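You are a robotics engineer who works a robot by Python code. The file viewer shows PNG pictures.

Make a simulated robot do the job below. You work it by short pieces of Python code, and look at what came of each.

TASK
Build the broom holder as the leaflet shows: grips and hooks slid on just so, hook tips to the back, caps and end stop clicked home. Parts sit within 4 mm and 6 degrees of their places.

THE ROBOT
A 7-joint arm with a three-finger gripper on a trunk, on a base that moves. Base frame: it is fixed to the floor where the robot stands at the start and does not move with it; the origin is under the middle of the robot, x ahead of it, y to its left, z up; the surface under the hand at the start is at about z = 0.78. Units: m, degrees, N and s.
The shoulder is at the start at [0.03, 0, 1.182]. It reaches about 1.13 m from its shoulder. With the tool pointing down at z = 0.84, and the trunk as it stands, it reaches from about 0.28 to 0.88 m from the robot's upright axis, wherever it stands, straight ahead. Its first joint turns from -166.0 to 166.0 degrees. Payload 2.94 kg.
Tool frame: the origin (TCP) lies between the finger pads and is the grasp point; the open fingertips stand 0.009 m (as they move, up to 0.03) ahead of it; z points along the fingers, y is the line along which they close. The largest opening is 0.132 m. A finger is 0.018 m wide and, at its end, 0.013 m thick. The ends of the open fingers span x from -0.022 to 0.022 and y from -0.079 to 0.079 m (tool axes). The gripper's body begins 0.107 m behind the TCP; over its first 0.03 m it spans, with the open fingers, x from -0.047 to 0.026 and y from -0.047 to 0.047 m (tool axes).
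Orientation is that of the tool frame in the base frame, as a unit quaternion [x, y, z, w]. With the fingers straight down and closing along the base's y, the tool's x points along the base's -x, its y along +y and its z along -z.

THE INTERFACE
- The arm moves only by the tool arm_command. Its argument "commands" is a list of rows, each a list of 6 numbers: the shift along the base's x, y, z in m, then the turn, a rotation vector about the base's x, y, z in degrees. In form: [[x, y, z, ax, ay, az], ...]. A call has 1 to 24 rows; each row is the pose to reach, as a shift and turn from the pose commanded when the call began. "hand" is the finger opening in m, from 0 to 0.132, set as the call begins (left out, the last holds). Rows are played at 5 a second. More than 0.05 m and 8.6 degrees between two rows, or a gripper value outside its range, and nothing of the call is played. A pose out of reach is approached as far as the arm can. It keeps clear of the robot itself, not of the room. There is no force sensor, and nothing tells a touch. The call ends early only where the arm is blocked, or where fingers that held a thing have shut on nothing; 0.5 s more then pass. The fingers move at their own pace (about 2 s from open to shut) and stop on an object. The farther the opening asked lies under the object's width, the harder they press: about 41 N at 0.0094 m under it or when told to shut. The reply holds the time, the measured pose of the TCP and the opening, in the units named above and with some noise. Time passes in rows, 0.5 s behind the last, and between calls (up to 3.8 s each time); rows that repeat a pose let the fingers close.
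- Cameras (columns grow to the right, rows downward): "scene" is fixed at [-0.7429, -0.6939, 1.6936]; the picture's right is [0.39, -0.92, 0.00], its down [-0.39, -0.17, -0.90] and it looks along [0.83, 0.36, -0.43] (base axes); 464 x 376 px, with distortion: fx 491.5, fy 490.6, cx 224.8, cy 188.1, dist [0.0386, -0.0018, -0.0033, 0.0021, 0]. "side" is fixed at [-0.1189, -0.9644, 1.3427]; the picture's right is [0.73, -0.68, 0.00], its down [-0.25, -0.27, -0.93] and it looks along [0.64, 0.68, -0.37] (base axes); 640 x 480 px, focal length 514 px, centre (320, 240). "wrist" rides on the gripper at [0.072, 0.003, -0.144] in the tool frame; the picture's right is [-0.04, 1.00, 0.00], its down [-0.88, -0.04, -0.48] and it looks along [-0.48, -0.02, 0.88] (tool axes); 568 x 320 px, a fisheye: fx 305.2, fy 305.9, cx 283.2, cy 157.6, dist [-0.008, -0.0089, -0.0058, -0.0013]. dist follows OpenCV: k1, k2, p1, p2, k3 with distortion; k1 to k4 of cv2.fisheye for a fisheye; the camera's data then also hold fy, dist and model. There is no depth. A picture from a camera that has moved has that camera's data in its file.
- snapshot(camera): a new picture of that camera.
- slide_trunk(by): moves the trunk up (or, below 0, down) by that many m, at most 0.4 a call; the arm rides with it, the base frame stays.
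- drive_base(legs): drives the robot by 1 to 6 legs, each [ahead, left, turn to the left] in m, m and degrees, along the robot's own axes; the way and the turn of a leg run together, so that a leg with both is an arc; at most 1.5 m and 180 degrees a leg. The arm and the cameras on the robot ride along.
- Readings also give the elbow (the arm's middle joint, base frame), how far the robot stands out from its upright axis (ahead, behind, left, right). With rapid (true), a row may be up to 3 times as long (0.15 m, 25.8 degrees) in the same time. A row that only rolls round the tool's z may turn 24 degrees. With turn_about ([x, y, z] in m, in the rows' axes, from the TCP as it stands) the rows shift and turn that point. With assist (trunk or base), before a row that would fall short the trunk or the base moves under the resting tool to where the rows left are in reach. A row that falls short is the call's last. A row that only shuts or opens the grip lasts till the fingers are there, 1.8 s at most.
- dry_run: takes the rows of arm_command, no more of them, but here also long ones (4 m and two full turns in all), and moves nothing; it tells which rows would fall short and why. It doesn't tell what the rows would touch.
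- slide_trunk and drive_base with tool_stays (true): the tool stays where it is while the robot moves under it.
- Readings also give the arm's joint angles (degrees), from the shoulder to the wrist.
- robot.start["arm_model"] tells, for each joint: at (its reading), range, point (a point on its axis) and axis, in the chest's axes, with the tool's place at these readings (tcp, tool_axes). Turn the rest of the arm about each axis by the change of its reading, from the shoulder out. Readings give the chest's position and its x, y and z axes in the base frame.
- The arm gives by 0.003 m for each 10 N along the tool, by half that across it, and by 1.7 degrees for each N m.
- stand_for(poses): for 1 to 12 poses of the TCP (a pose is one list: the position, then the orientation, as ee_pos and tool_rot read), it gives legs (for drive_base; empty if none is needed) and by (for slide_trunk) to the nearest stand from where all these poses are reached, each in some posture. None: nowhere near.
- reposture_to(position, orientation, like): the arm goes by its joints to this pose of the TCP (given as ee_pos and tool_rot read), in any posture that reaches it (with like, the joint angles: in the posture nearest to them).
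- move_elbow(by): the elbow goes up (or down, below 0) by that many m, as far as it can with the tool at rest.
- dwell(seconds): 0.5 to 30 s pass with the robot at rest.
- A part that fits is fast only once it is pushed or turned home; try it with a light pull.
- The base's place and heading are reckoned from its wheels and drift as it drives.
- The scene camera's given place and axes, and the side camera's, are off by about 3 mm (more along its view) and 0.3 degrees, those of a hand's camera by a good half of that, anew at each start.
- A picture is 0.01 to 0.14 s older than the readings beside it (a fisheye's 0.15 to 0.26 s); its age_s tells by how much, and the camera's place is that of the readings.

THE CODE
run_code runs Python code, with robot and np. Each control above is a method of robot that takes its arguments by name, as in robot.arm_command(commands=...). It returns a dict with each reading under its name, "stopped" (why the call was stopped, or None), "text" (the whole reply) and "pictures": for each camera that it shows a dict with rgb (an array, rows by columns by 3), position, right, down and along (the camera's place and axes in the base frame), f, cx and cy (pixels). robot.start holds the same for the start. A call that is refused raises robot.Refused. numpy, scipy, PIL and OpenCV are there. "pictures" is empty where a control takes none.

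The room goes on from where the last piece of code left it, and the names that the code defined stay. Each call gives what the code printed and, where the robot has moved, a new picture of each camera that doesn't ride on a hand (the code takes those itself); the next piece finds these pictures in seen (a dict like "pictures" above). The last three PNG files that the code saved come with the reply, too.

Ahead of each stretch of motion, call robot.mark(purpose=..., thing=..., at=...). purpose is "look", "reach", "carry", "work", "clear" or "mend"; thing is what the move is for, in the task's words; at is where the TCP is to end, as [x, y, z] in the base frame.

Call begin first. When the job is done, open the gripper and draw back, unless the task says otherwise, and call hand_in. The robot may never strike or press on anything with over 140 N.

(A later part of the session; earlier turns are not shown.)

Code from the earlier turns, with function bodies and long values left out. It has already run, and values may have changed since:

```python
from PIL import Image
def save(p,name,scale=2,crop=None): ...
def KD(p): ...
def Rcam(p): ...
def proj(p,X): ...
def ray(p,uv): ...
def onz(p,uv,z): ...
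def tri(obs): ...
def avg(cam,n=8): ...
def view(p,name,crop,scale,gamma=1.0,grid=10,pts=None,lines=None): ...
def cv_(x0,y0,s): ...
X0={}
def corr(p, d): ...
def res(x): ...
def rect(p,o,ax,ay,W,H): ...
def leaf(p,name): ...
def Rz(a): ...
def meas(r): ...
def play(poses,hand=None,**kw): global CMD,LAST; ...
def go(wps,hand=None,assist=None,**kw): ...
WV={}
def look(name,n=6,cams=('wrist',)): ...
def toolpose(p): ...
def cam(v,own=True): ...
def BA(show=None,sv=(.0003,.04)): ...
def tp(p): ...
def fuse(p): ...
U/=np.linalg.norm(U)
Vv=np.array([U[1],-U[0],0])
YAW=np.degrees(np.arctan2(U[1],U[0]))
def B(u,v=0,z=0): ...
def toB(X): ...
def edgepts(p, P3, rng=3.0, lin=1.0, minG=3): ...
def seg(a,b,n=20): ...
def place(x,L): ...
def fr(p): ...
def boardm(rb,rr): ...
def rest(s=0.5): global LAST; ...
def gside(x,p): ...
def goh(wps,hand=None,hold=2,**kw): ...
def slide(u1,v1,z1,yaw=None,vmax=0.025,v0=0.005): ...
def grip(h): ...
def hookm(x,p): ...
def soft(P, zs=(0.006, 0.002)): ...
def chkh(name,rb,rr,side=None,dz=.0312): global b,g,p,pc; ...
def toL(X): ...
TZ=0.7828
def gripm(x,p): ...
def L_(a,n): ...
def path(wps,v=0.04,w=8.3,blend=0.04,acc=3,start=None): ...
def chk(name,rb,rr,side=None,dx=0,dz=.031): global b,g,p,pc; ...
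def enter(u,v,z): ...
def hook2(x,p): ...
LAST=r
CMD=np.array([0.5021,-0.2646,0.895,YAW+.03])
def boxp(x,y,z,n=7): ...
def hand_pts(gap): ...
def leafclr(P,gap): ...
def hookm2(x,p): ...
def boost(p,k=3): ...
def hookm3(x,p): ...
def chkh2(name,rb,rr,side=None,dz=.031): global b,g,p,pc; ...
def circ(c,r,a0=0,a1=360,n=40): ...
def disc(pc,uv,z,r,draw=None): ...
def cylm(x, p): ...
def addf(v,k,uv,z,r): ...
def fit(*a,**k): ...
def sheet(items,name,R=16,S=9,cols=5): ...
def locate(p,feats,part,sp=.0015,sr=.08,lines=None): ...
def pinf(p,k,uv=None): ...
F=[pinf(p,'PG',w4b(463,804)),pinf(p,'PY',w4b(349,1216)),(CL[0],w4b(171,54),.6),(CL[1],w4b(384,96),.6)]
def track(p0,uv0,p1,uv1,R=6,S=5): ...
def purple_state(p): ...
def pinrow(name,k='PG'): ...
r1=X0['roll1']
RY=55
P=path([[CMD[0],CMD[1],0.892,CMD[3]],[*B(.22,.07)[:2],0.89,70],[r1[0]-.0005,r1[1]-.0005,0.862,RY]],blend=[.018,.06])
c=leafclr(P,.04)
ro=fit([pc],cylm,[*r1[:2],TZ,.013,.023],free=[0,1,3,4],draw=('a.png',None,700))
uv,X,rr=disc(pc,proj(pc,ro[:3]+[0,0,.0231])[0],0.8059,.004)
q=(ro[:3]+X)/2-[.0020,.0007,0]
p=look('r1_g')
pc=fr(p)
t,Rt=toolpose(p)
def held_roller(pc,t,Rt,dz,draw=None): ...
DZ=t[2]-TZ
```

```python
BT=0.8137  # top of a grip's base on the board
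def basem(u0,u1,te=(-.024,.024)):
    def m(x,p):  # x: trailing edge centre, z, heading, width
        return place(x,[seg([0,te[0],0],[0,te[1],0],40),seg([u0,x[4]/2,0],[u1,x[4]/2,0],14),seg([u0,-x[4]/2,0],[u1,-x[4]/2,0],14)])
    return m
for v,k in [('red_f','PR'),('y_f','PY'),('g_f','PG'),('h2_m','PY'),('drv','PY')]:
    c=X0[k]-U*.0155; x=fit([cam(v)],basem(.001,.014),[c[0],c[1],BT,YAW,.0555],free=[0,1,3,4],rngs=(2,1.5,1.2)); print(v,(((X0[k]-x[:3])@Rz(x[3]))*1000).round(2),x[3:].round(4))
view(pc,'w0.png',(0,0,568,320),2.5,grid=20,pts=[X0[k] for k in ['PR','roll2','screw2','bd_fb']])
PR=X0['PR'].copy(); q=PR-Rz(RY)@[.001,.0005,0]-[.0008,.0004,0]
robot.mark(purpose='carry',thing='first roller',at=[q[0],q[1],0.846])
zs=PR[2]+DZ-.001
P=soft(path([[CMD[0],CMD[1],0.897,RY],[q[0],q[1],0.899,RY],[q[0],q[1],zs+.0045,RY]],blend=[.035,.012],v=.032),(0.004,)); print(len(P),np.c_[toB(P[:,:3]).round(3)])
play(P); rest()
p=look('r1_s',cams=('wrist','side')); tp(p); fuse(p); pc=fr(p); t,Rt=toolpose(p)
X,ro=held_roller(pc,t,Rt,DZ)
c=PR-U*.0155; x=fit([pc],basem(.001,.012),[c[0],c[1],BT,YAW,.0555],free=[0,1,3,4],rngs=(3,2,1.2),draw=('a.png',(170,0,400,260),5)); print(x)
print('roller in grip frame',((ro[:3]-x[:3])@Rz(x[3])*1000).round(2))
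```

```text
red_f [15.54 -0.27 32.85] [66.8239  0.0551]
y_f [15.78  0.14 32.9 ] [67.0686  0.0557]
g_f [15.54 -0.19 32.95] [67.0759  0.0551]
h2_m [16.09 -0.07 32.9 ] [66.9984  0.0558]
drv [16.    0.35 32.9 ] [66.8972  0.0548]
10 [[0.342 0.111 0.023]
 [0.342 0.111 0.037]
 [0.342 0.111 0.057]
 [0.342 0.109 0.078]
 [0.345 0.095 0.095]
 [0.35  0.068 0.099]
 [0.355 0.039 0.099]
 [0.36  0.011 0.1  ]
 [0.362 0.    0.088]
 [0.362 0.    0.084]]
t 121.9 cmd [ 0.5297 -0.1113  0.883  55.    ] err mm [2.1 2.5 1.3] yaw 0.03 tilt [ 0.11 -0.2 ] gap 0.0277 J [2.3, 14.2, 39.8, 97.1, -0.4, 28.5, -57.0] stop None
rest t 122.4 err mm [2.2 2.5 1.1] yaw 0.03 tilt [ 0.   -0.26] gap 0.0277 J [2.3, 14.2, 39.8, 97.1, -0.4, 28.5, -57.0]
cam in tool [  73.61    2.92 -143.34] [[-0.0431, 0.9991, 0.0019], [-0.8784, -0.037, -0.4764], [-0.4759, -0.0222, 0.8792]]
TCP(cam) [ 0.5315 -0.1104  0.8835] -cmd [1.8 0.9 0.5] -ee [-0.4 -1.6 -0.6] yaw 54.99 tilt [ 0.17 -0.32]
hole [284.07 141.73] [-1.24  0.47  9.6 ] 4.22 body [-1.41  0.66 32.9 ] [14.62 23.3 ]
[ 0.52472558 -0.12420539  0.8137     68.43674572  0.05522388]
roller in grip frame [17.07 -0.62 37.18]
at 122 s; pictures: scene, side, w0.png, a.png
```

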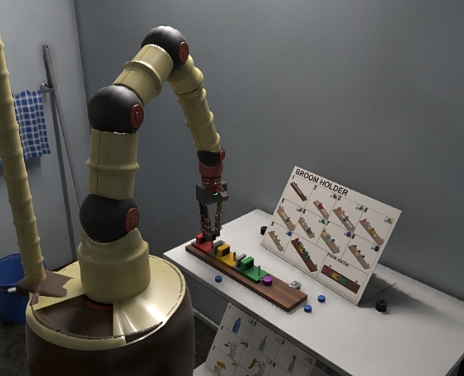

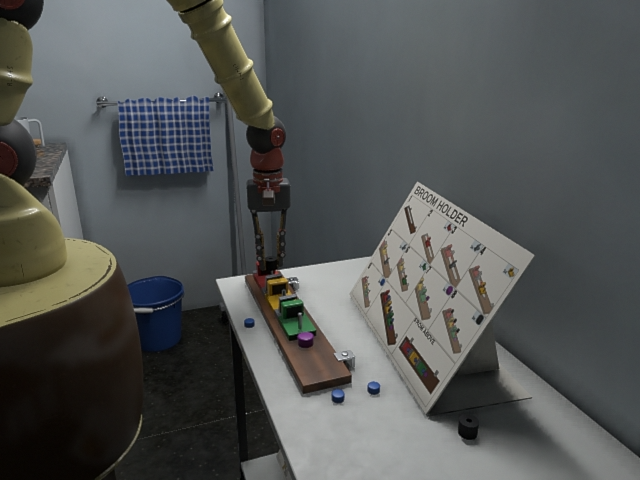

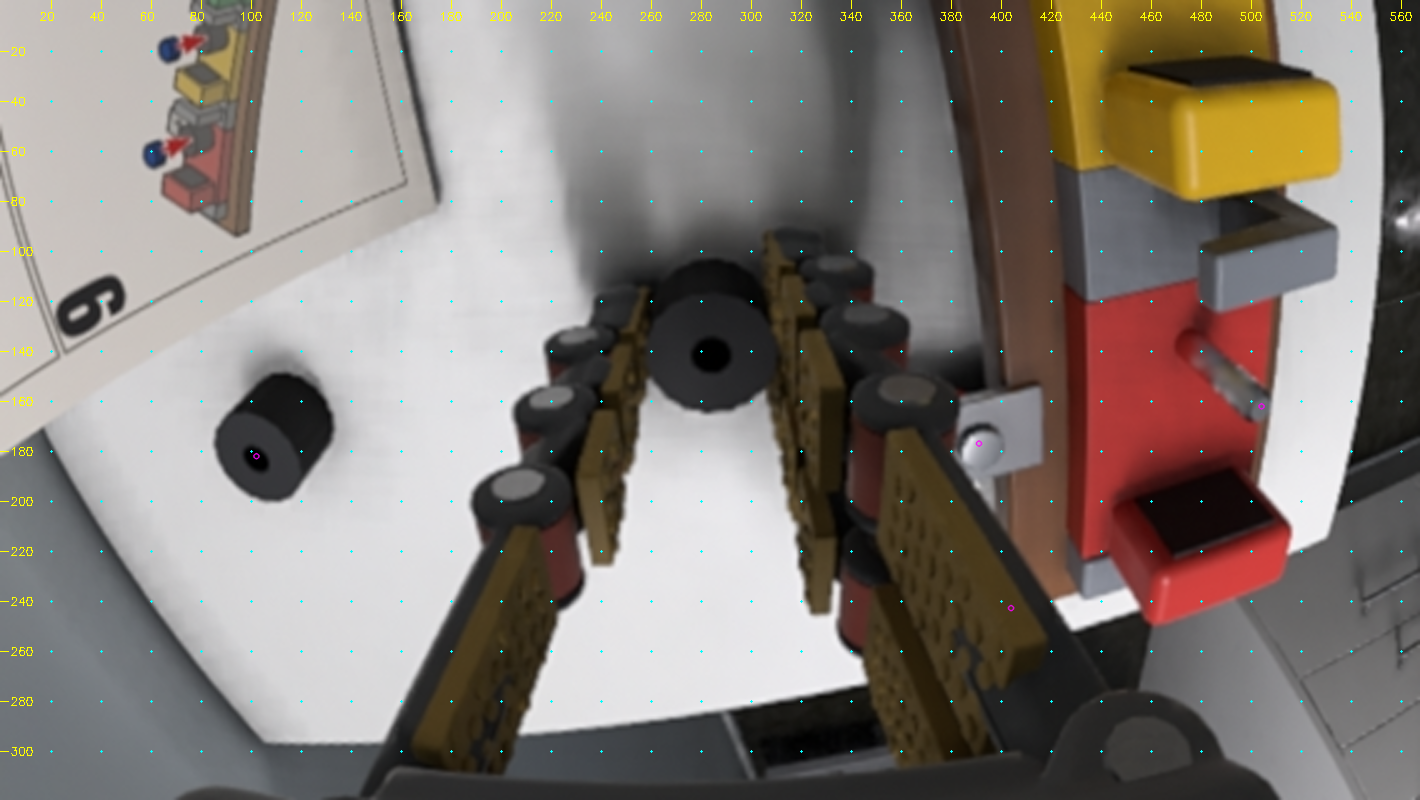

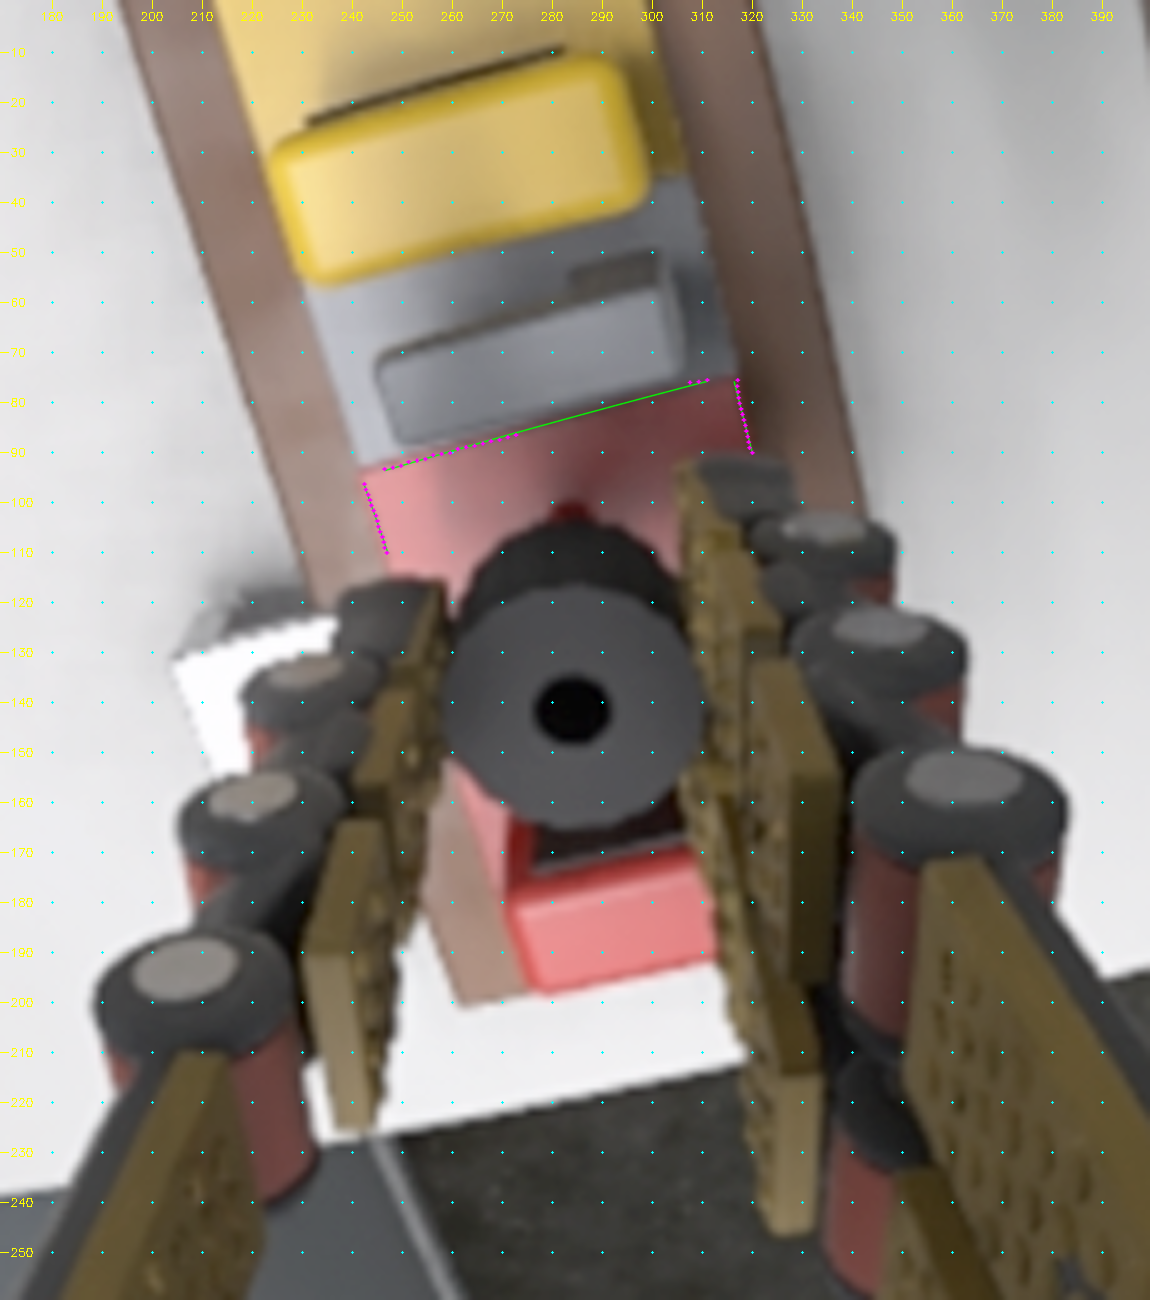

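```python
def chroma(p,k=3):
    q=dict(p); a=p['rgbf']; q['rgbf']=np.clip(128+k*(a-a.mean(2,keepdims=True))*.5,0,255).astype(np.float32); return q
def over_pin(name,k,part,draw=True):
    p=WV[name]; pc=fr(p); t,Rt=toolpose(p); c=X0[k]-U*.0158
    x=fit([pc],basem(.001,.012),[c[0],c[1],BT,YAW,.0555],free=[0,1,4],rngs=(3,2,1.2))
    x2=fit([chroma(pc)],lambda y,p:place(np.r_[x[:3]+y[0]*U,YAW],[seg([0,-.024,0],[0,.024,0],40)]),[0.],rngs=(2.5,2))
    o=x[:3]+x2[0]*U; pb=t+Rt@np.array(part); pin=o+U*.0158
    print('width',(x[4]*1000).round(2),'chroma shift',(x2*1000).round(2),'pin by edges - map',((pin-X0[k])[:2]*1000).round(2),'part-pin u,v,z',(np.array([(pb-pin)@U,(pb-pin)@Vv,pb[2]-X0[k][2]])*1000).round(2))
    if draw: view(pc,'a.png',(215,50,355,190),7,gamma=.7,lines=[(o-Vv*.0277,o+Vv*.0277),(o-Vv*.0277,o-Vv*.0277+U*.012),(o+Vv*.0277,o+Vv*.0277+U*.012)],pts=circ(pin,.0037,n=13))
    return (pin-pb)*[1,1,0]
d=over_pin('r1_s','PR',[-.0012,.0005,DZ]); print(d)
# check the height of the grasp from the picture taken there
w25=cv_(0,0,2.5); pg_=WV['r1_g']
Fg=[(X0['roll2'],disc(boost(fr(pg_)),w25(257,459),.8059,.0042)[0],.3),(X0['screw2'],w25(981,447),.6),(X0['PR'],w25(1258,410),.8)]
q,pb=locate(pg_,Fg,[0,0,DZ]); print(pb)
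```

```text
width 55.23 chroma shift [-0.88] pin by edges - map [-0.15 -0.26] part-pin u,v,z [1.52 0.47 4.32]
[-0.0010276  -0.00121832 -0.        ]
resid px [[0.1, 0.03], [-0.96, -0.19], [1.3, -0.0]] shift [-0.36 -0.59 -0.43] [ 0.01  0.01 -0.01]
[ 0.62561386 -0.17307116  0.78236297]
at 122 s; pictures: a.png
```

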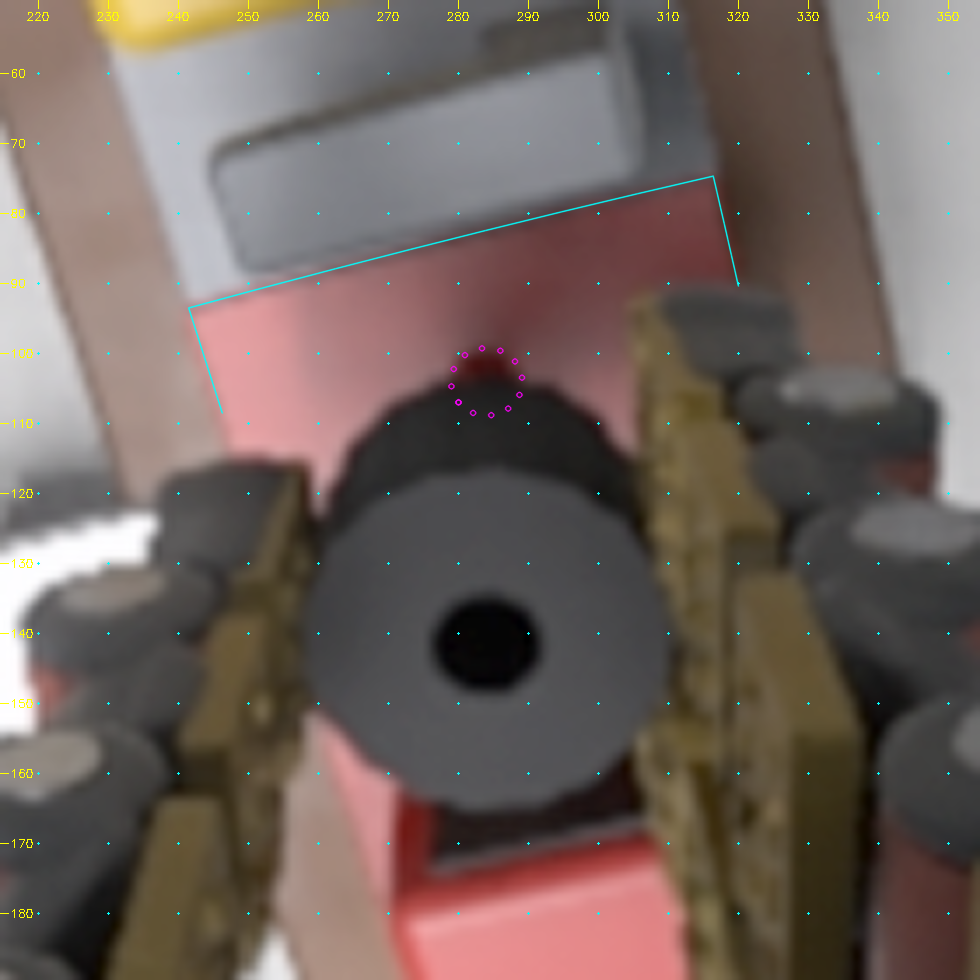

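```python
def thread(d,h,depth):
    z0=CMD[2]; e0=LAST['ee_pos'][2]-z0; q=CMD[:3]+d
    r=go([[q[0],q[1],z0-h+.0015,CMD[3]],[q[0],q[1],z0-h-.006,CMD[3]]],v=.005,acc=1,blend=.001)
    e=r['ee_pos'][2]-CMD[2]; print('z lag',e-e0)
    if e-e0<.0032:
        go([q[0],q[1],z0-h-depth,CMD[3]],v=.014,acc=2); rest(); return True
    rest(); return False
ok=thread(d*.9,.0043,.0328)
p=look('r1_p',cams=('wrist','side')); tp(p); fuse(p)
view(p,'w.png',(200,60,380,230),6,gamma=.7); view(WV['r1_p_side'],'si.png',(240,235,310,305),10,gamma=.7);
```

```text
t 123.3 cmd [ 0.5288 -0.1124  0.8727 55.    ] err mm [ 1.9  1.6 -0.1] yaw 0.03 tilt [ 0.   -0.26] gap 0.0277 J [2.4, 15.2, 40.4, 96.7, -0.5, 27.4, -57.0] stop None
z lag -0.0011999999999999789
t 124.4 cmd [ 0.5288 -0.1124  0.8459 55.    ] err mm [1.1 1.2 1.4] yaw 0.18 tilt [ 0.11 -0.2 ] gap 0.0277 J [2.5, 17.6, 41.5, 95.5, -0.5, 25.0, -57.1] stop None
rest t 124.9 err mm [1.1 1.2 1.4] yaw 0.03 tilt [ 0.11 -0.2 ] gap 0.0277 J [2.5, 17.6, 41.6, 95.5, -0.5, 24.9, -57.1]
cam in tool [  72.16    3.87 -143.68] [[-0.042, 0.9991, 0.0009], [-0.8791, -0.0366, -0.4753], [-0.4749, -0.0207, 0.8798]]
TCP(cam) [ 0.5293 -0.111   0.847 ] -cmd [0.4 1.4 1.1] -ee [-0.6  0.2 -0.3] yaw 55.05 tilt [ 0.18 -0.29]
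at 125 s; pictures: scene, side, w.png, si.png
```

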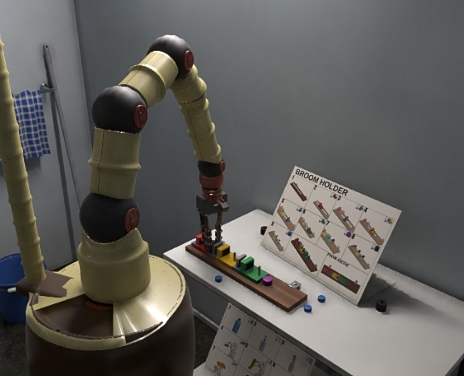

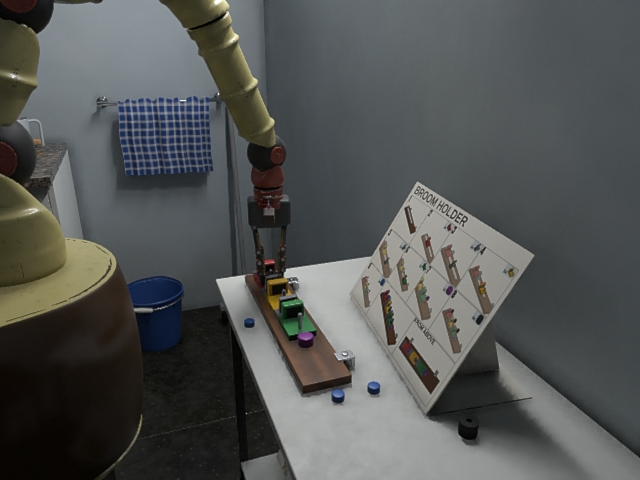

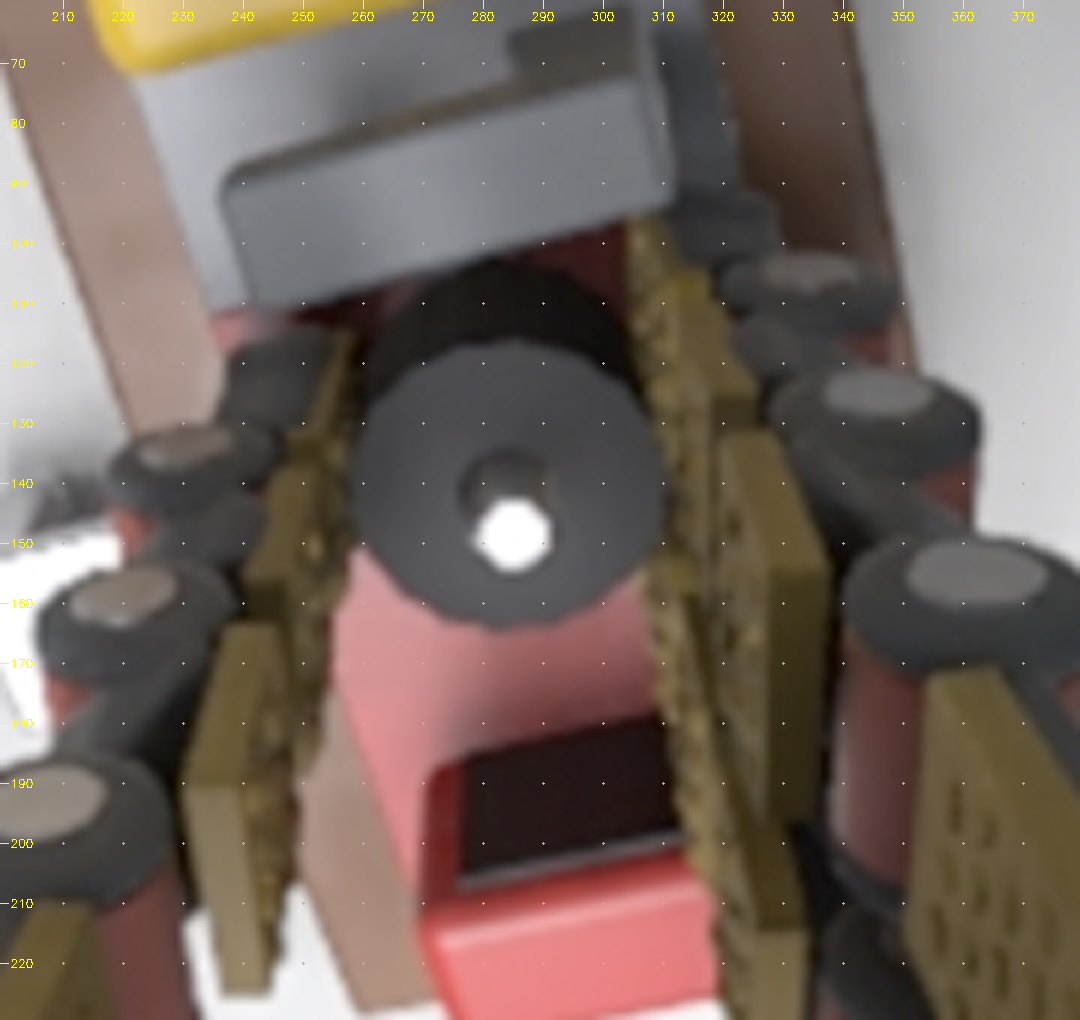

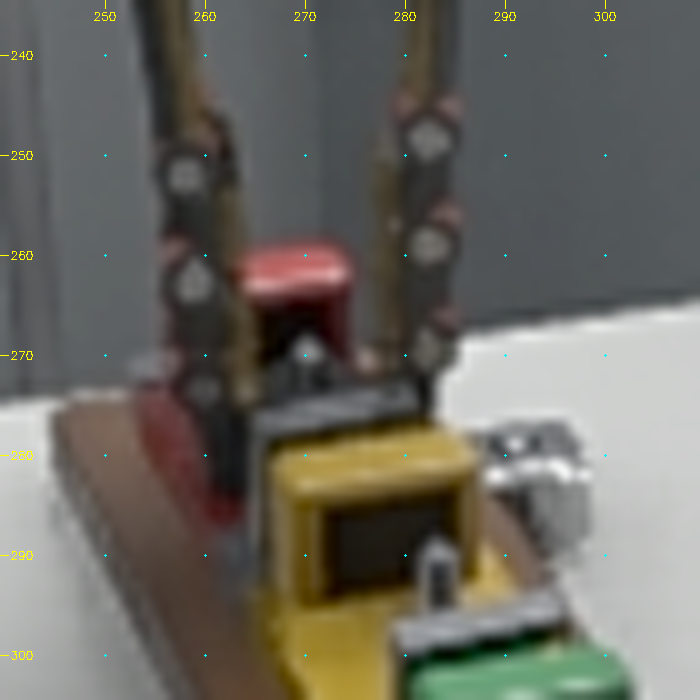

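```python
r2=X0['roll2']; r3=X0['roll3']
def clr_at(X,yaw,gap=.04):
    global CMD
    s=CMD.copy(); CMD=np.array([X[0],X[1],.865,yaw]); c=leafclr(np.array([[X[0],X[1],z,yaw] for z in (.85,.83,.815)]),gap).min(); CMD=s; return c
print([(y,int(clr_at(r2,y))) for y in range(-150,131,10)])
print([(y,int(clr_at(r3,y))) for y in range(-150,131,10)])
```

```text
[(-150, 0), (-140, 0), (-130, 0), (-120, 3), (-110, 5), (-100, 4), (-90, 2), (-80, 1), (-70, 0), (-60, 0), (-50, 0), (-40, 0), (-30, 3), (-20, 5), (-10, 5), (0, 3), (10, 1), (20, 0), (30, 1), (40, 6), (50, 13), (60, 11), (70, 0), (80, 0), (90, 0), (100, 0), (110, 0), (120, 0), (130, 0)]
[(-150, 0), (-140, 0), (-130, 10), (-120, 18), (-110, 11), (-100, 4), (-90, 5), (-80, 6), (-70, 4), (-60, 3), (-50, 3), (-40, 5), (-30, 1), (-20, 0), (-10, 0), (0, 3), (10, 4), (20, 6), (30, 9), (40, 9), (50, 7), (60, 1), (70, 0), (80, 1), (90, 5), (100, 8), (110, 10), (120, 10), (130, 8)]
at 125 s; pictures: none, as the robot has not moved
```

```python
BOX=[((-.026,.026),(-.047,.047),(-.168,-.107)),((-.047,-.026),(-.019,.019),(-.158,-.115)),((.058,.097),(-.012,.018),(-.176,-.138))]
def edges(bx,t,Rt):
    C=np.array([[x,y,z] for x in bx[0] for y in bx[1] for z in bx[2]])@Rt.T+t
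    return [(C[i],C[j]) for i in range(8) for j in range(i+1,8) if bin(i^j).count('1')==1]
ims=[]
for n,cr in [('red_h',(315,215,435,335)),('h2_s',(245,195,365,315))]:
    t,Rt=toolpose(WV[n]); ims.append(view(fr(WV[n+'_side']),None,cr,6,gamma=.5,lines=sum([edges(b_,t,Rt) for b_ in BOX],[])))
Image.fromarray(np.hstack(ims)).save('a.png')
t,Rt=toolpose(WV['h2_h']); view(fr(WV['h2_h_side']),'b.png',(500,220,640,350),7,gamma=.5,lines=sum([edges(b_,t,Rt) for b_ in BOX],[]))
def hand_pts(gap):
    h=gap/2; an=np.linspace(0,2*np.pi,24)
    cyl=np.array([[r*np.cos(a),r*np.sin(a),z] for a in an for z,r in [(-.17,.035),(-.19,.035),(-.21,.035),(-.24,.035),(-.255,.043),(-.27,.045),(-.29,.04)]])
    return np.vstack([boxp(*b_,11) for b_ in BOX]+[boxp((.026,.06),(-.01,.012),(-.175,-.15),4),boxp((-.022,.022),(h,h+.019),(-.1,.026)),boxp((-.009,.009),(-h-.019,-h),(-.1,.026)),cyl])
print([(y,int(clr_at(r2,y))) for y in range(30,71,5)])
print([(y,int(clr_at(r3,y))) for y in range(-150,131,10)])
```

```text
[(30, 5), (35, 7), (40, 10), (45, 13), (50, 17), (55, 18), (60, 14), (65, 7), (70, 0)]
[(-150, 0), (-140, 0), (-130, 12), (-120, 22), (-110, 15), (-100, 8), (-90, 4), (-80, 6), (-70, 4), (-60, 3), (-50, 3), (-40, 5), (-30, 5), (-20, 6), (-10, 4), (0, 3), (10, 4), (20, 6), (30, 9), (40, 11), (50, 10), (60, 15), (70, 15), (80, 8), (90, 4), (100, 8), (110, 10), (120, 10), (130, 8)]
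at 125 s; pictures: a.png, b.png
```

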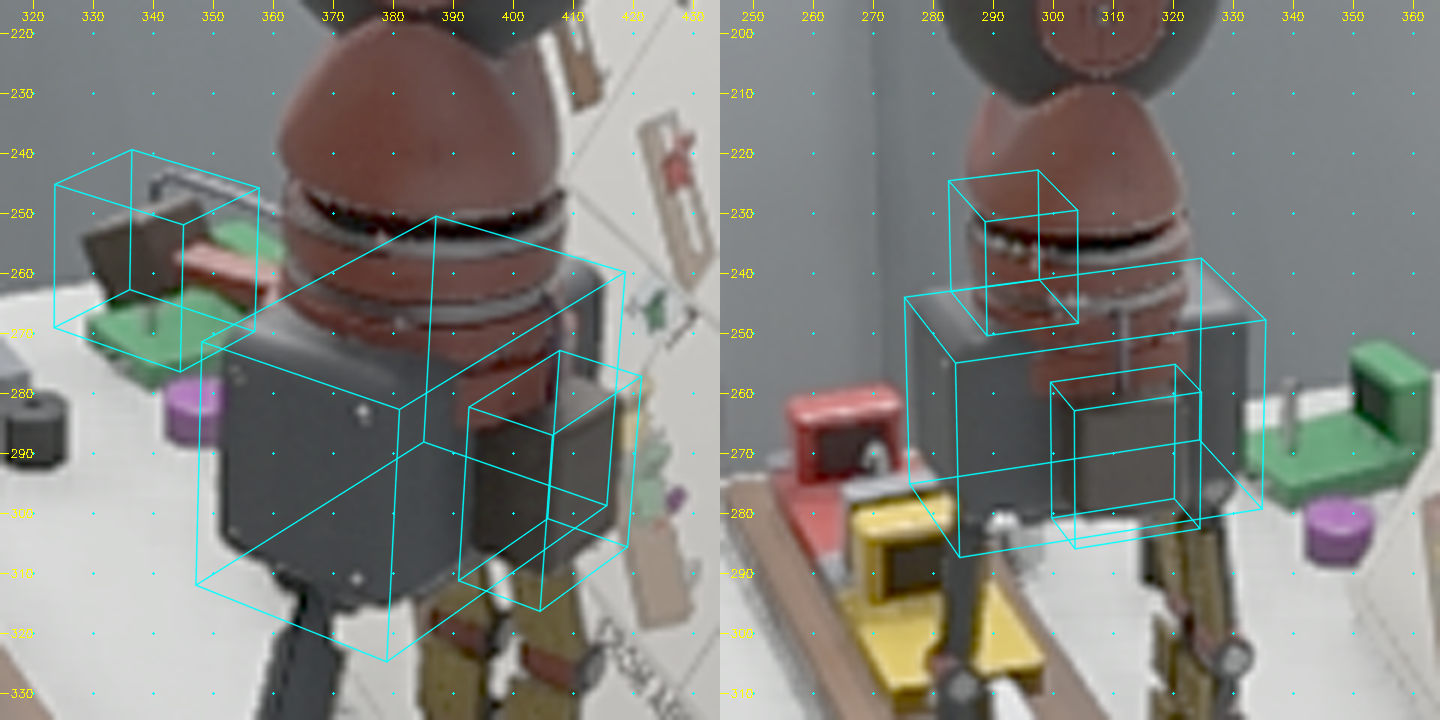

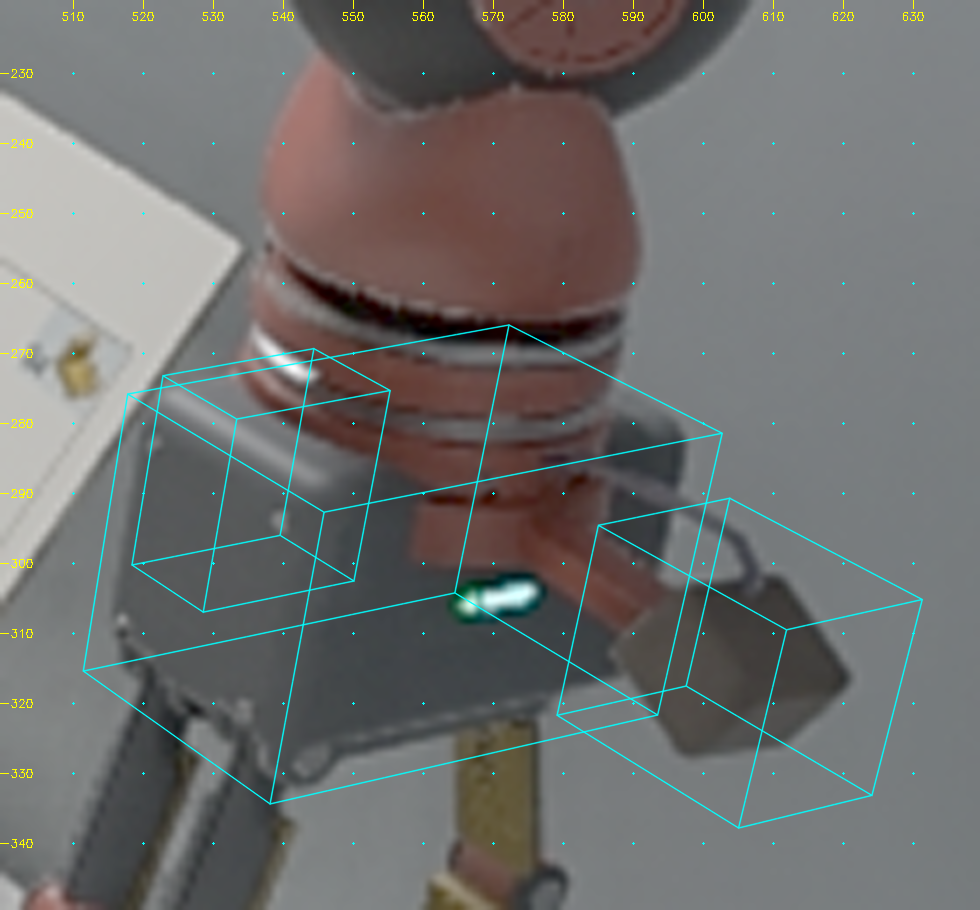

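```python
robot.mark(purpose='clear',thing='first roller',at=[CMD[0],CMD[1],0.89])
grip(0.041)
robot.mark(purpose='reach',thing='second roller',at=[r2[0],r2[1],0.816])
P=path([[CMD[0],CMD[1],0.897,RY],[r2[0]-.001,r2[1]+.001,0.862,53]],blend=[.02]); c=leafclr(P,.04); print(len(P),c,np.c_[toB(P[:,:3]).round(3)]); assert c.min()>15
play(P); rest()
def hover_roller(name,r0):
    global p,pc,t,Rt
    p=look(name,cams=('wrist','side')); tp(p); fuse(p); pc=fr(p); t,Rt=toolpose(p)
    ro=fit([pc],cylm,[*r0[:2],TZ,.0143,.0233],free=[0,1,3,4],draw=('a.png',None,600)); print(ro,((ro[:3]-t)@Rt*1000).round(2),'track',((t-CMD[:3])*1000).round(2))
    uv,X,rr=disc(boost(pc),proj(pc,ro[:3]+[0,0,.0231])[0],0.8059,.0042); print(X,rr,((X-t)@Rt*1000).round(2))
    view(p,'w.png',(0,0,568,320),2.5,grid=20); return (ro[:3]+X)/2
rc=hover_roller('r2_h',r2)
```

```text
t 125.8 cmd [ 0.5288 -0.1124  0.8459 55.    ] err mm [2.2 1.2 1.6] yaw 0.03 tilt [ 0.11 -0.2 ] gap 0.0418 J [2.4, 17.7, 41.6, 95.5, -0.6, 25.0, -57.0] stop None
10 [142. 145. 147. 113.  81.  52.  36.  35.  20.  19.] [[ 0.36  -0.     0.056]
 [ 0.36  -0.     0.074]
 [ 0.359  0.015  0.096]
 [ 0.356  0.052  0.09 ]
 [ 0.353  0.089  0.085]
 [ 0.35   0.127  0.08 ]
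 [ 0.348  0.164  0.074]
 [ 0.345  0.201  0.069]
 [ 0.343  0.226  0.065]
 [ 0.342  0.238  0.063]]
t 129.0 cmd [ 0.7414 -0.2226  0.862  53.    ] err mm [2.5 1.7 1.3] yaw -0.02 tilt [0.1  0.05] gap 0.0418 J [10.6, 44.4, 25.4, 61.7, 0.1, 48.0, -63.7] stop None
rest t 129.5 err mm [2.7 1.3 1. ] yaw -0.02 tilt [0.1  0.05] gap 0.0418 J [10.7, 44.5, 25.4, 61.6, 0.1, 48.0, -63.8]
cam in tool [  71.87    2.34 -144.23] [[-0.0422, 0.9991, -0.0009], [-0.8799, -0.0376, -0.4737], [-0.4733, -0.0192, 0.8807]]
TCP(cam) [ 0.7445 -0.2218  0.8631] -cmd [3.1 0.8 1.1] -ee [ 0.4 -0.5  0.1] yaw 52.99 tilt [ 0.03 -0.05]
[ 0.74250558 -0.22339356  0.7828      0.0143541   0.02383343] [ 2.   -0.23 80.13] track [2.06 1.   0.94]
[ 0.74259127 -0.22319079  0.8059    ] 0.004156049840419512 [ 1.77 -0.2  57.03]
at 130 s; pictures: scene, side, a.png, w.png
```

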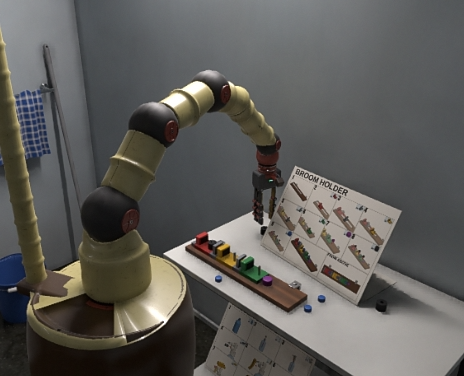

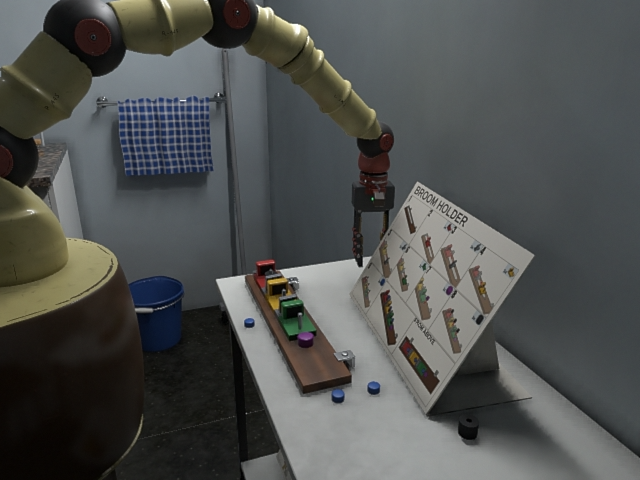

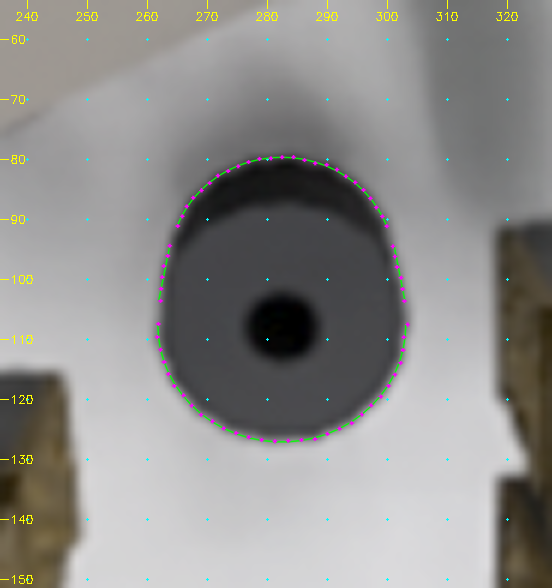

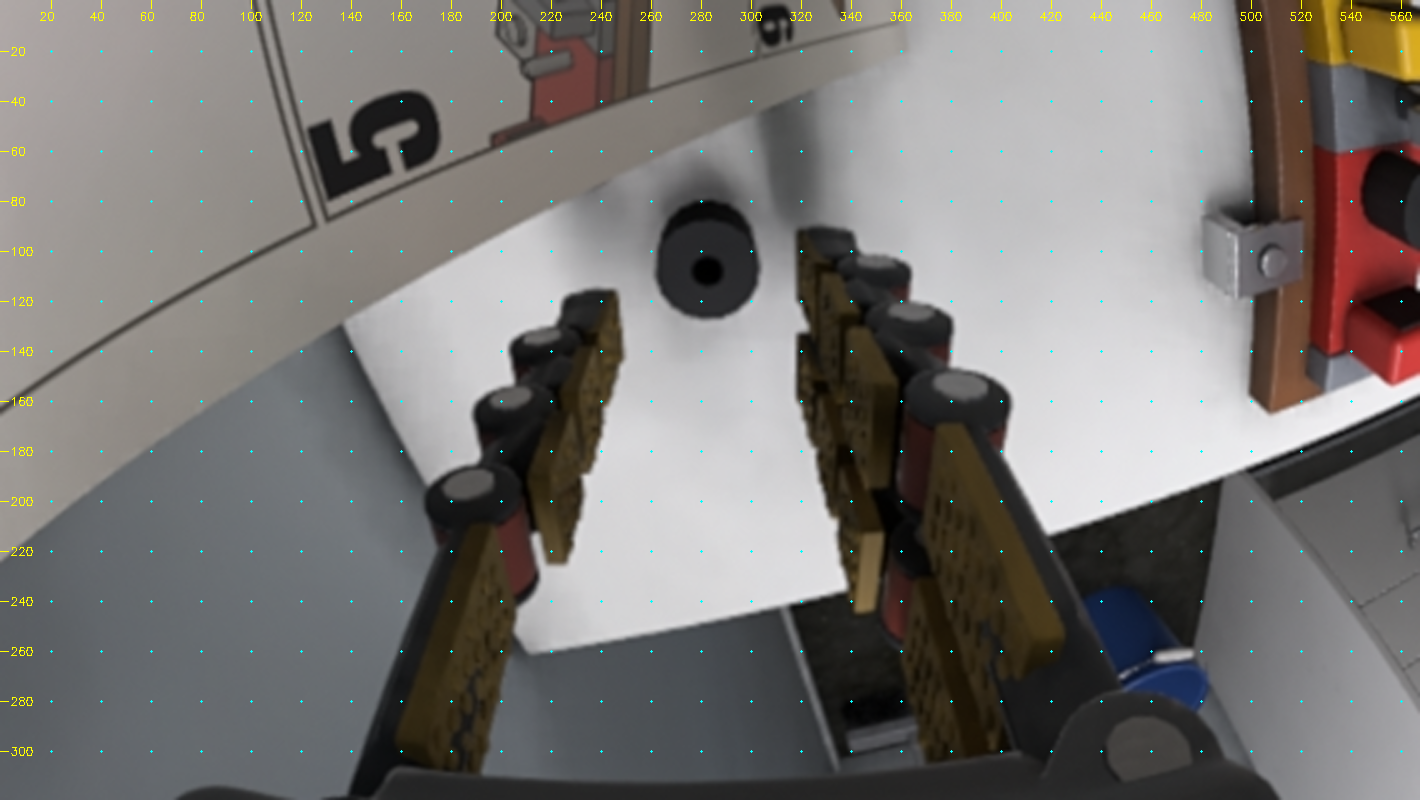

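```python
q=rc-[.0014,.0004,0]
go([[q[0],q[1],0.84,53],[q[0],q[1],0.8152,53]],v=.024)
r=grip(0.019); assert .026<r['finger_gap']<.030
p=look('r2_g',n=1); tp(p); fuse(p); DZ=toolpose(p)[0][2]-TZ; print(DZ)
PY=X0['PY'].copy(); q=PY-Rz(RY)@[.0008,.0005,0]-[.0014,.0008,0]
robot.mark(purpose='carry',thing='second roller',at=[q[0],q[1],0.846])
zs=PY[2]+DZ-.001
P=soft(path([[CMD[0]-.001,CMD[1]+.003,0.88,53],[*B(.325,.13)[:2],0.895,54],[q[0],q[1],0.899,RY],[q[0],q[1],zs+.0045,RY]],blend=[.03,.05,.012],v=.036),(0.004,)); c=leafclr(P,.03); print(len(P),c,np.c_[toB(P[:,:3]).round(3)]); assert c.min()>14
play(P); rest()
p=look('r2_s',cams=('wrist','side')); tp(p); fuse(p); pc=fr(p); t,Rt=toolpose(p)
X,ro=held_roller(pc,t,Rt,DZ); part=(X-t)@Rt; part[2]=DZ
d=over_pin('r2_s','PY',part); print(d)
```

```text
t 130.9 cmd [ 0.7411 -0.2237  0.8152 53.    ] err mm [ 1.9  2.3 -0.2] yaw -0.02 tilt [0.05 0.15] gap 0.0418 J [10.6, 48.6, 26.2, 59.7, 0.1, 45.1, -63.7] stop None
t 132.1 cmd [ 0.7411 -0.2237  0.8152 53.    ] err mm [1.9 2.5 0.2] yaw -0.02 tilt [0.05 0.15] gap 0.028 J [10.6, 48.6, 26.2, 59.7, 0.1, 45.1, -63.7] stop None
cam in tool [  71.48    2.42 -144.79] [[-0.0422, 0.9991, 0.0004], [-0.88, -0.0369, -0.4735], [-0.473, -0.0203, 0.8808]]
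TCP(cam) [ 0.7437 -0.2215  0.816 ] -cmd [2.6 2.2 0.8] -ee [ 0.7 -0.3  0.6] yaw 52.99 tilt [ 0.03 -0.01]
0.033031858022786964
13 [ 18.  19.  19.  20.  23.  23.  44.  70.  96. 122. 142. 146. 144.] [[ 0.341  0.238  0.025]
 [ 0.342  0.238  0.042]
 [ 0.342  0.234  0.067]
 [ 0.339  0.211  0.085]
 [ 0.333  0.177  0.09 ]
 [ 0.325  0.143  0.094]
 [ 0.313  0.11   0.096]
 [ 0.297  0.078  0.098]
 [ 0.281  0.046  0.099]
 [ 0.264  0.015  0.1  ]
 [ 0.256 -0.001  0.093]
 [ 0.256 -0.001  0.088]
 [ 0.256 -0.001  0.084]]
t 135.0 cmd [ 0.4875 -0.2085  0.8831 55.    ] err mm [ 1.7  1.7 -0.8] yaw 0.03 tilt [ 0.   -0.26] gap 0.028 J [14.4, 11.2, 41.5, 100.5, -0.6, 26.6, -68.9] stop None
rest t 135.5 err mm [ 1.5  1.7 -0.5] yaw 0.03 tilt [ 0.   -0.26] gap 0.028 J [14.4, 11.2, 41.5, 100.5, -0.6, 26.6, -68.9]
cam in tool [  71.62    1.63 -144.55] [[-0.0443, 0.999, -0.0015], [-0.8797, -0.0397, -0.4739], [-0.4735, -0.0197, 0.8806]]
TCP(cam) [ 0.4902 -0.2075  0.883 ] -cmd [ 2.7  1.  -0.1] -ee [ 1.2 -0.7  0.4] yaw 54.92 tilt [-0.08 -0.33]
hole [283.77 135.98] [2.16 0.45 9.74] 4.21 body [ 1.95  0.59 33.04] [14.67 23.3 ]
width 55.72 chroma shift [-0.45] pin by edges - map [ 0.19 -0.56] part-pin u,v,z [-2.22 -0.89  3.66]
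[ 0.00168397  0.0016939  -0.        ]
at 136 s; pictures: scene, side, a.png
```

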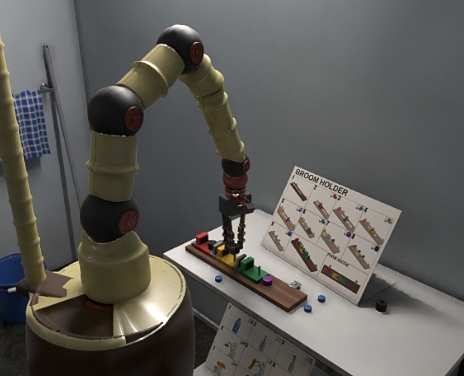

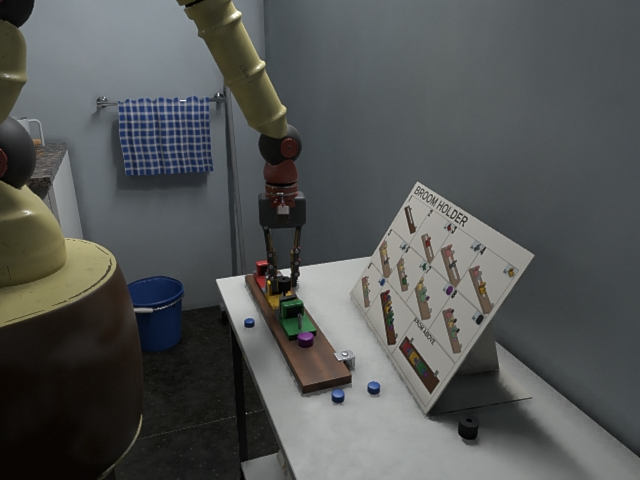

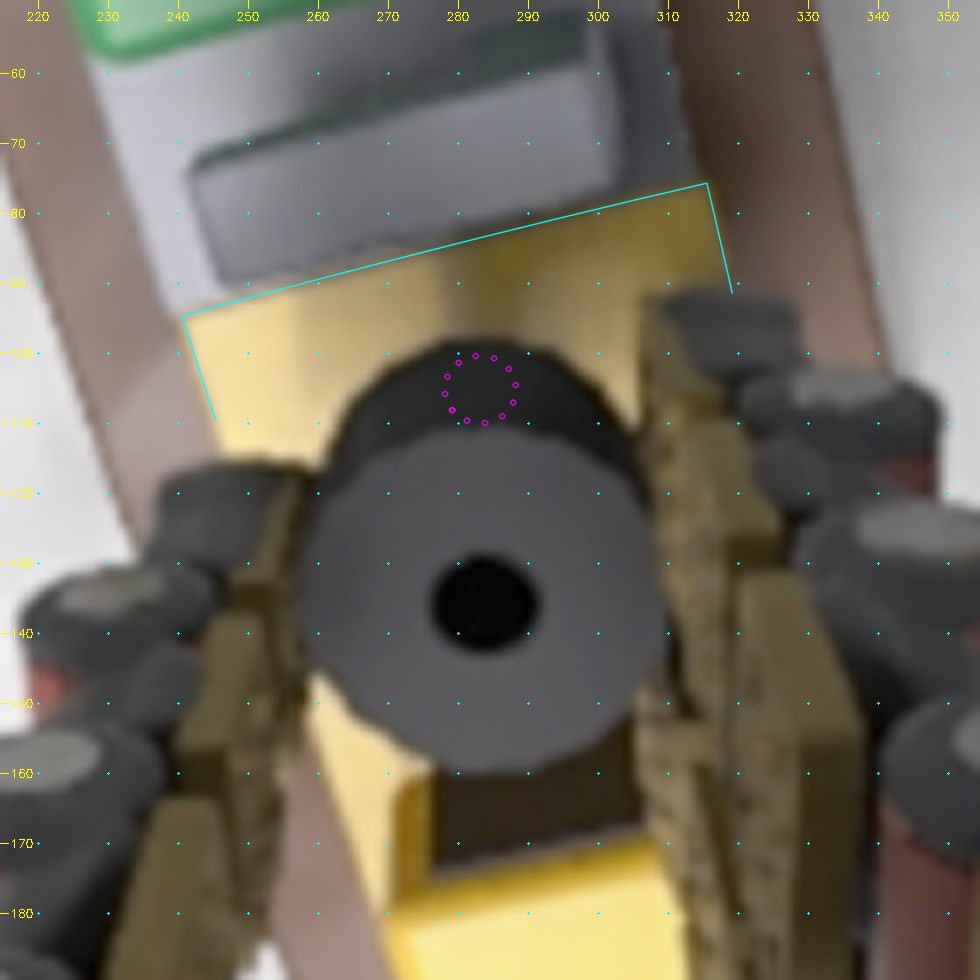

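```python
ok=thread(d*1.05,.0037,.0328)
p=look('r2_p',cams=('wrist','side')); tp(p); fuse(p)
view(p,'w.png',(200,60,380,230),5,gamma=.7);
```

```text
t 136.4 cmd [ 0.4893 -0.2068  0.8734 55.    ] err mm [1.7 1.5 0.8] yaw 0.03 tilt [ 0.11 -0.2 ] gap 0.028 J [14.3, 12.1, 42.0, 100.0, 0.0, 25.3, -69.3] stop None
z lag 0.0012999999999999678
t 137.5 cmd [ 0.4893 -0.2068  0.8466 55.    ] err mm [1.  0.7 2. ] yaw -0.08 tilt [ 0.15 -0.05] gap 0.028 J [14.4, 14.7, 43.3, 98.7, 0.1, 22.8, -69.5] stop None
rest t 138.0 err mm [1.  0.6 2. ] yaw -0.08 tilt [ 0.21 -0.15] gap 0.028 J [14.4, 14.7, 43.4, 98.7, 0.0, 22.8, -69.4]
cam in tool [  71.03    2.89 -142.91] [[-0.0423, 0.9991, 0.0006], [-0.879, -0.0369, -0.4753], [-0.4749, -0.0207, 0.8798]]
TCP(cam) [ 0.4911 -0.2057  0.8475] -cmd [1.8 1.1 0.9] -ee [ 0.8  0.5 -1.1] yaw 54.93 tilt [ 0.27 -0.23]
at 138 s; pictures: scene, side, w.png
```

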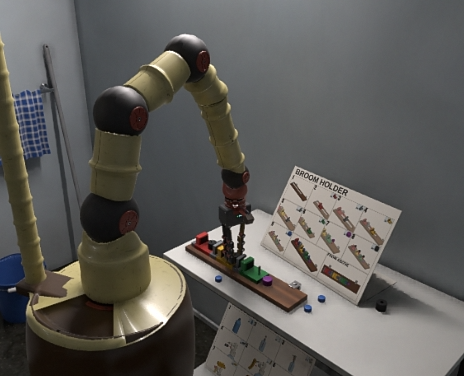

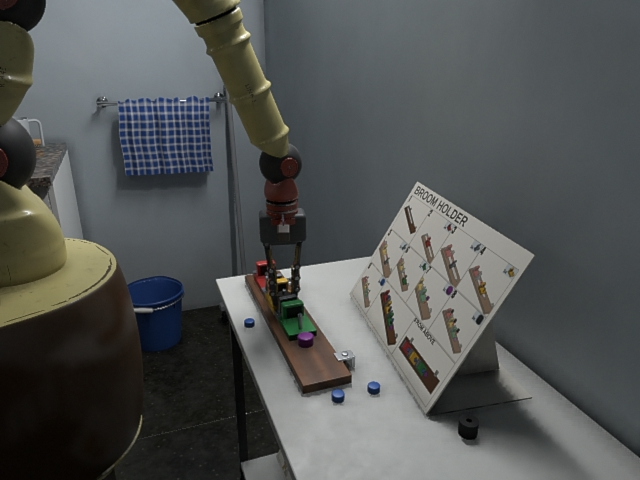

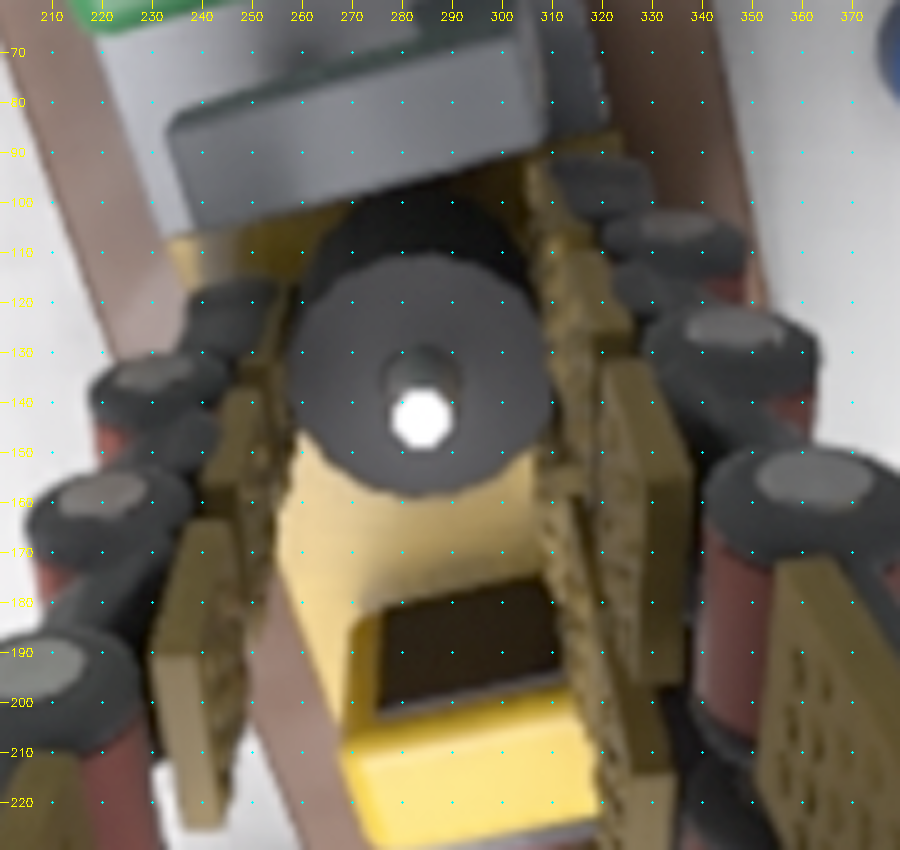

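```python
robot.mark(purpose='clear',thing='second roller',at=[CMD[0],CMD[1],0.89])
grip(0.041)
robot.mark(purpose='reach',thing='third roller',at=[r3[0],r3[1],0.816])
P=path([[CMD[0],CMD[1],0.897,RY],[*L_(-.335,.645)[:2],0.882,62],[r3[0]-.002,r3[1]-.002,0.862,64]],blend=[.02,.05]); c=leafclr(P,.042); print(len(P),c,np.c_[toB(P[:,:3]).round(3)]); assert c.min()>15
play(P); rest()
rc=hover_roller('r3_h',r3)
print(clr_at(rc,64))
```

```text
t 138.7 cmd [ 0.4893 -0.2068  0.8466 55.    ] err mm [1.2 2.8 0.5] yaw 0.03 tilt [ 0.21 -0.15] gap 0.0407 J [14.3, 14.7, 43.4, 98.8, 0.0, 22.7, -69.3] stop None
16 [125. 129. 136. 130. 120. 109.  99.  88.  78.  67.  57.  45.  27.  23.
  31.  26.] [[ 0.258  0.     0.057]
 [ 0.258  0.     0.076]
 [ 0.24   0.004  0.097]
 [ 0.201  0.011  0.096]
 [ 0.162  0.018  0.095]
 [ 0.123  0.026  0.093]
 [ 0.084  0.033  0.092]
 [ 0.045  0.041  0.09 ]
 [ 0.006  0.048  0.089]
 [-0.033  0.055  0.087]
 [-0.072  0.063  0.086]
 [-0.11   0.072  0.084]
 [-0.143  0.093  0.079]
 [-0.161  0.126  0.071]
 [-0.17   0.15   0.066]
 [-0.174  0.162  0.063]]
t 142.5 cmd [ 0.4692 -0.6677  0.862  64.    ] err mm [0.8 0.4 1.9] yaw -0.15 tilt [-0.06  0.1 ] gap 0.0407 J [52.9, 45.2, 25.2, 60.7, 0.2, 48.8, -116.8] stop None
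rest t 143.0 err mm [1.  0.3 1.7] yaw -0.15 tilt [0. 0.] gap 0.0407 J [52.9, 45.1, 25.3, 60.7, 0.2, 48.7, -116.8]
cam in tool [  72.66    1.87 -142.8 ] [[-0.0437, 0.999, 0.0002], [-0.8781, -0.0383, -0.477], [-0.4765, -0.021, 0.8789]]
TCP(cam) [ 0.4713 -0.6684  0.8626] -cmd [ 2.1 -0.8  0.6] -ee [ 1.1 -1.  -1.1] yaw 63.78 tilt [0.11 0.04]
[ 0.47148982 -0.66575032  0.7828      0.01440646  0.02513376] [-1.88 -0.12 80.2 ] track [1.26 0.24 1.  ]
[ 0.47170925 -0.66519592  0.8059    ] 0.004124008070406563 [-2.5  -0.09 57.11]
18.0
at 143 s; pictures: scene, side, a.png, w.png
```

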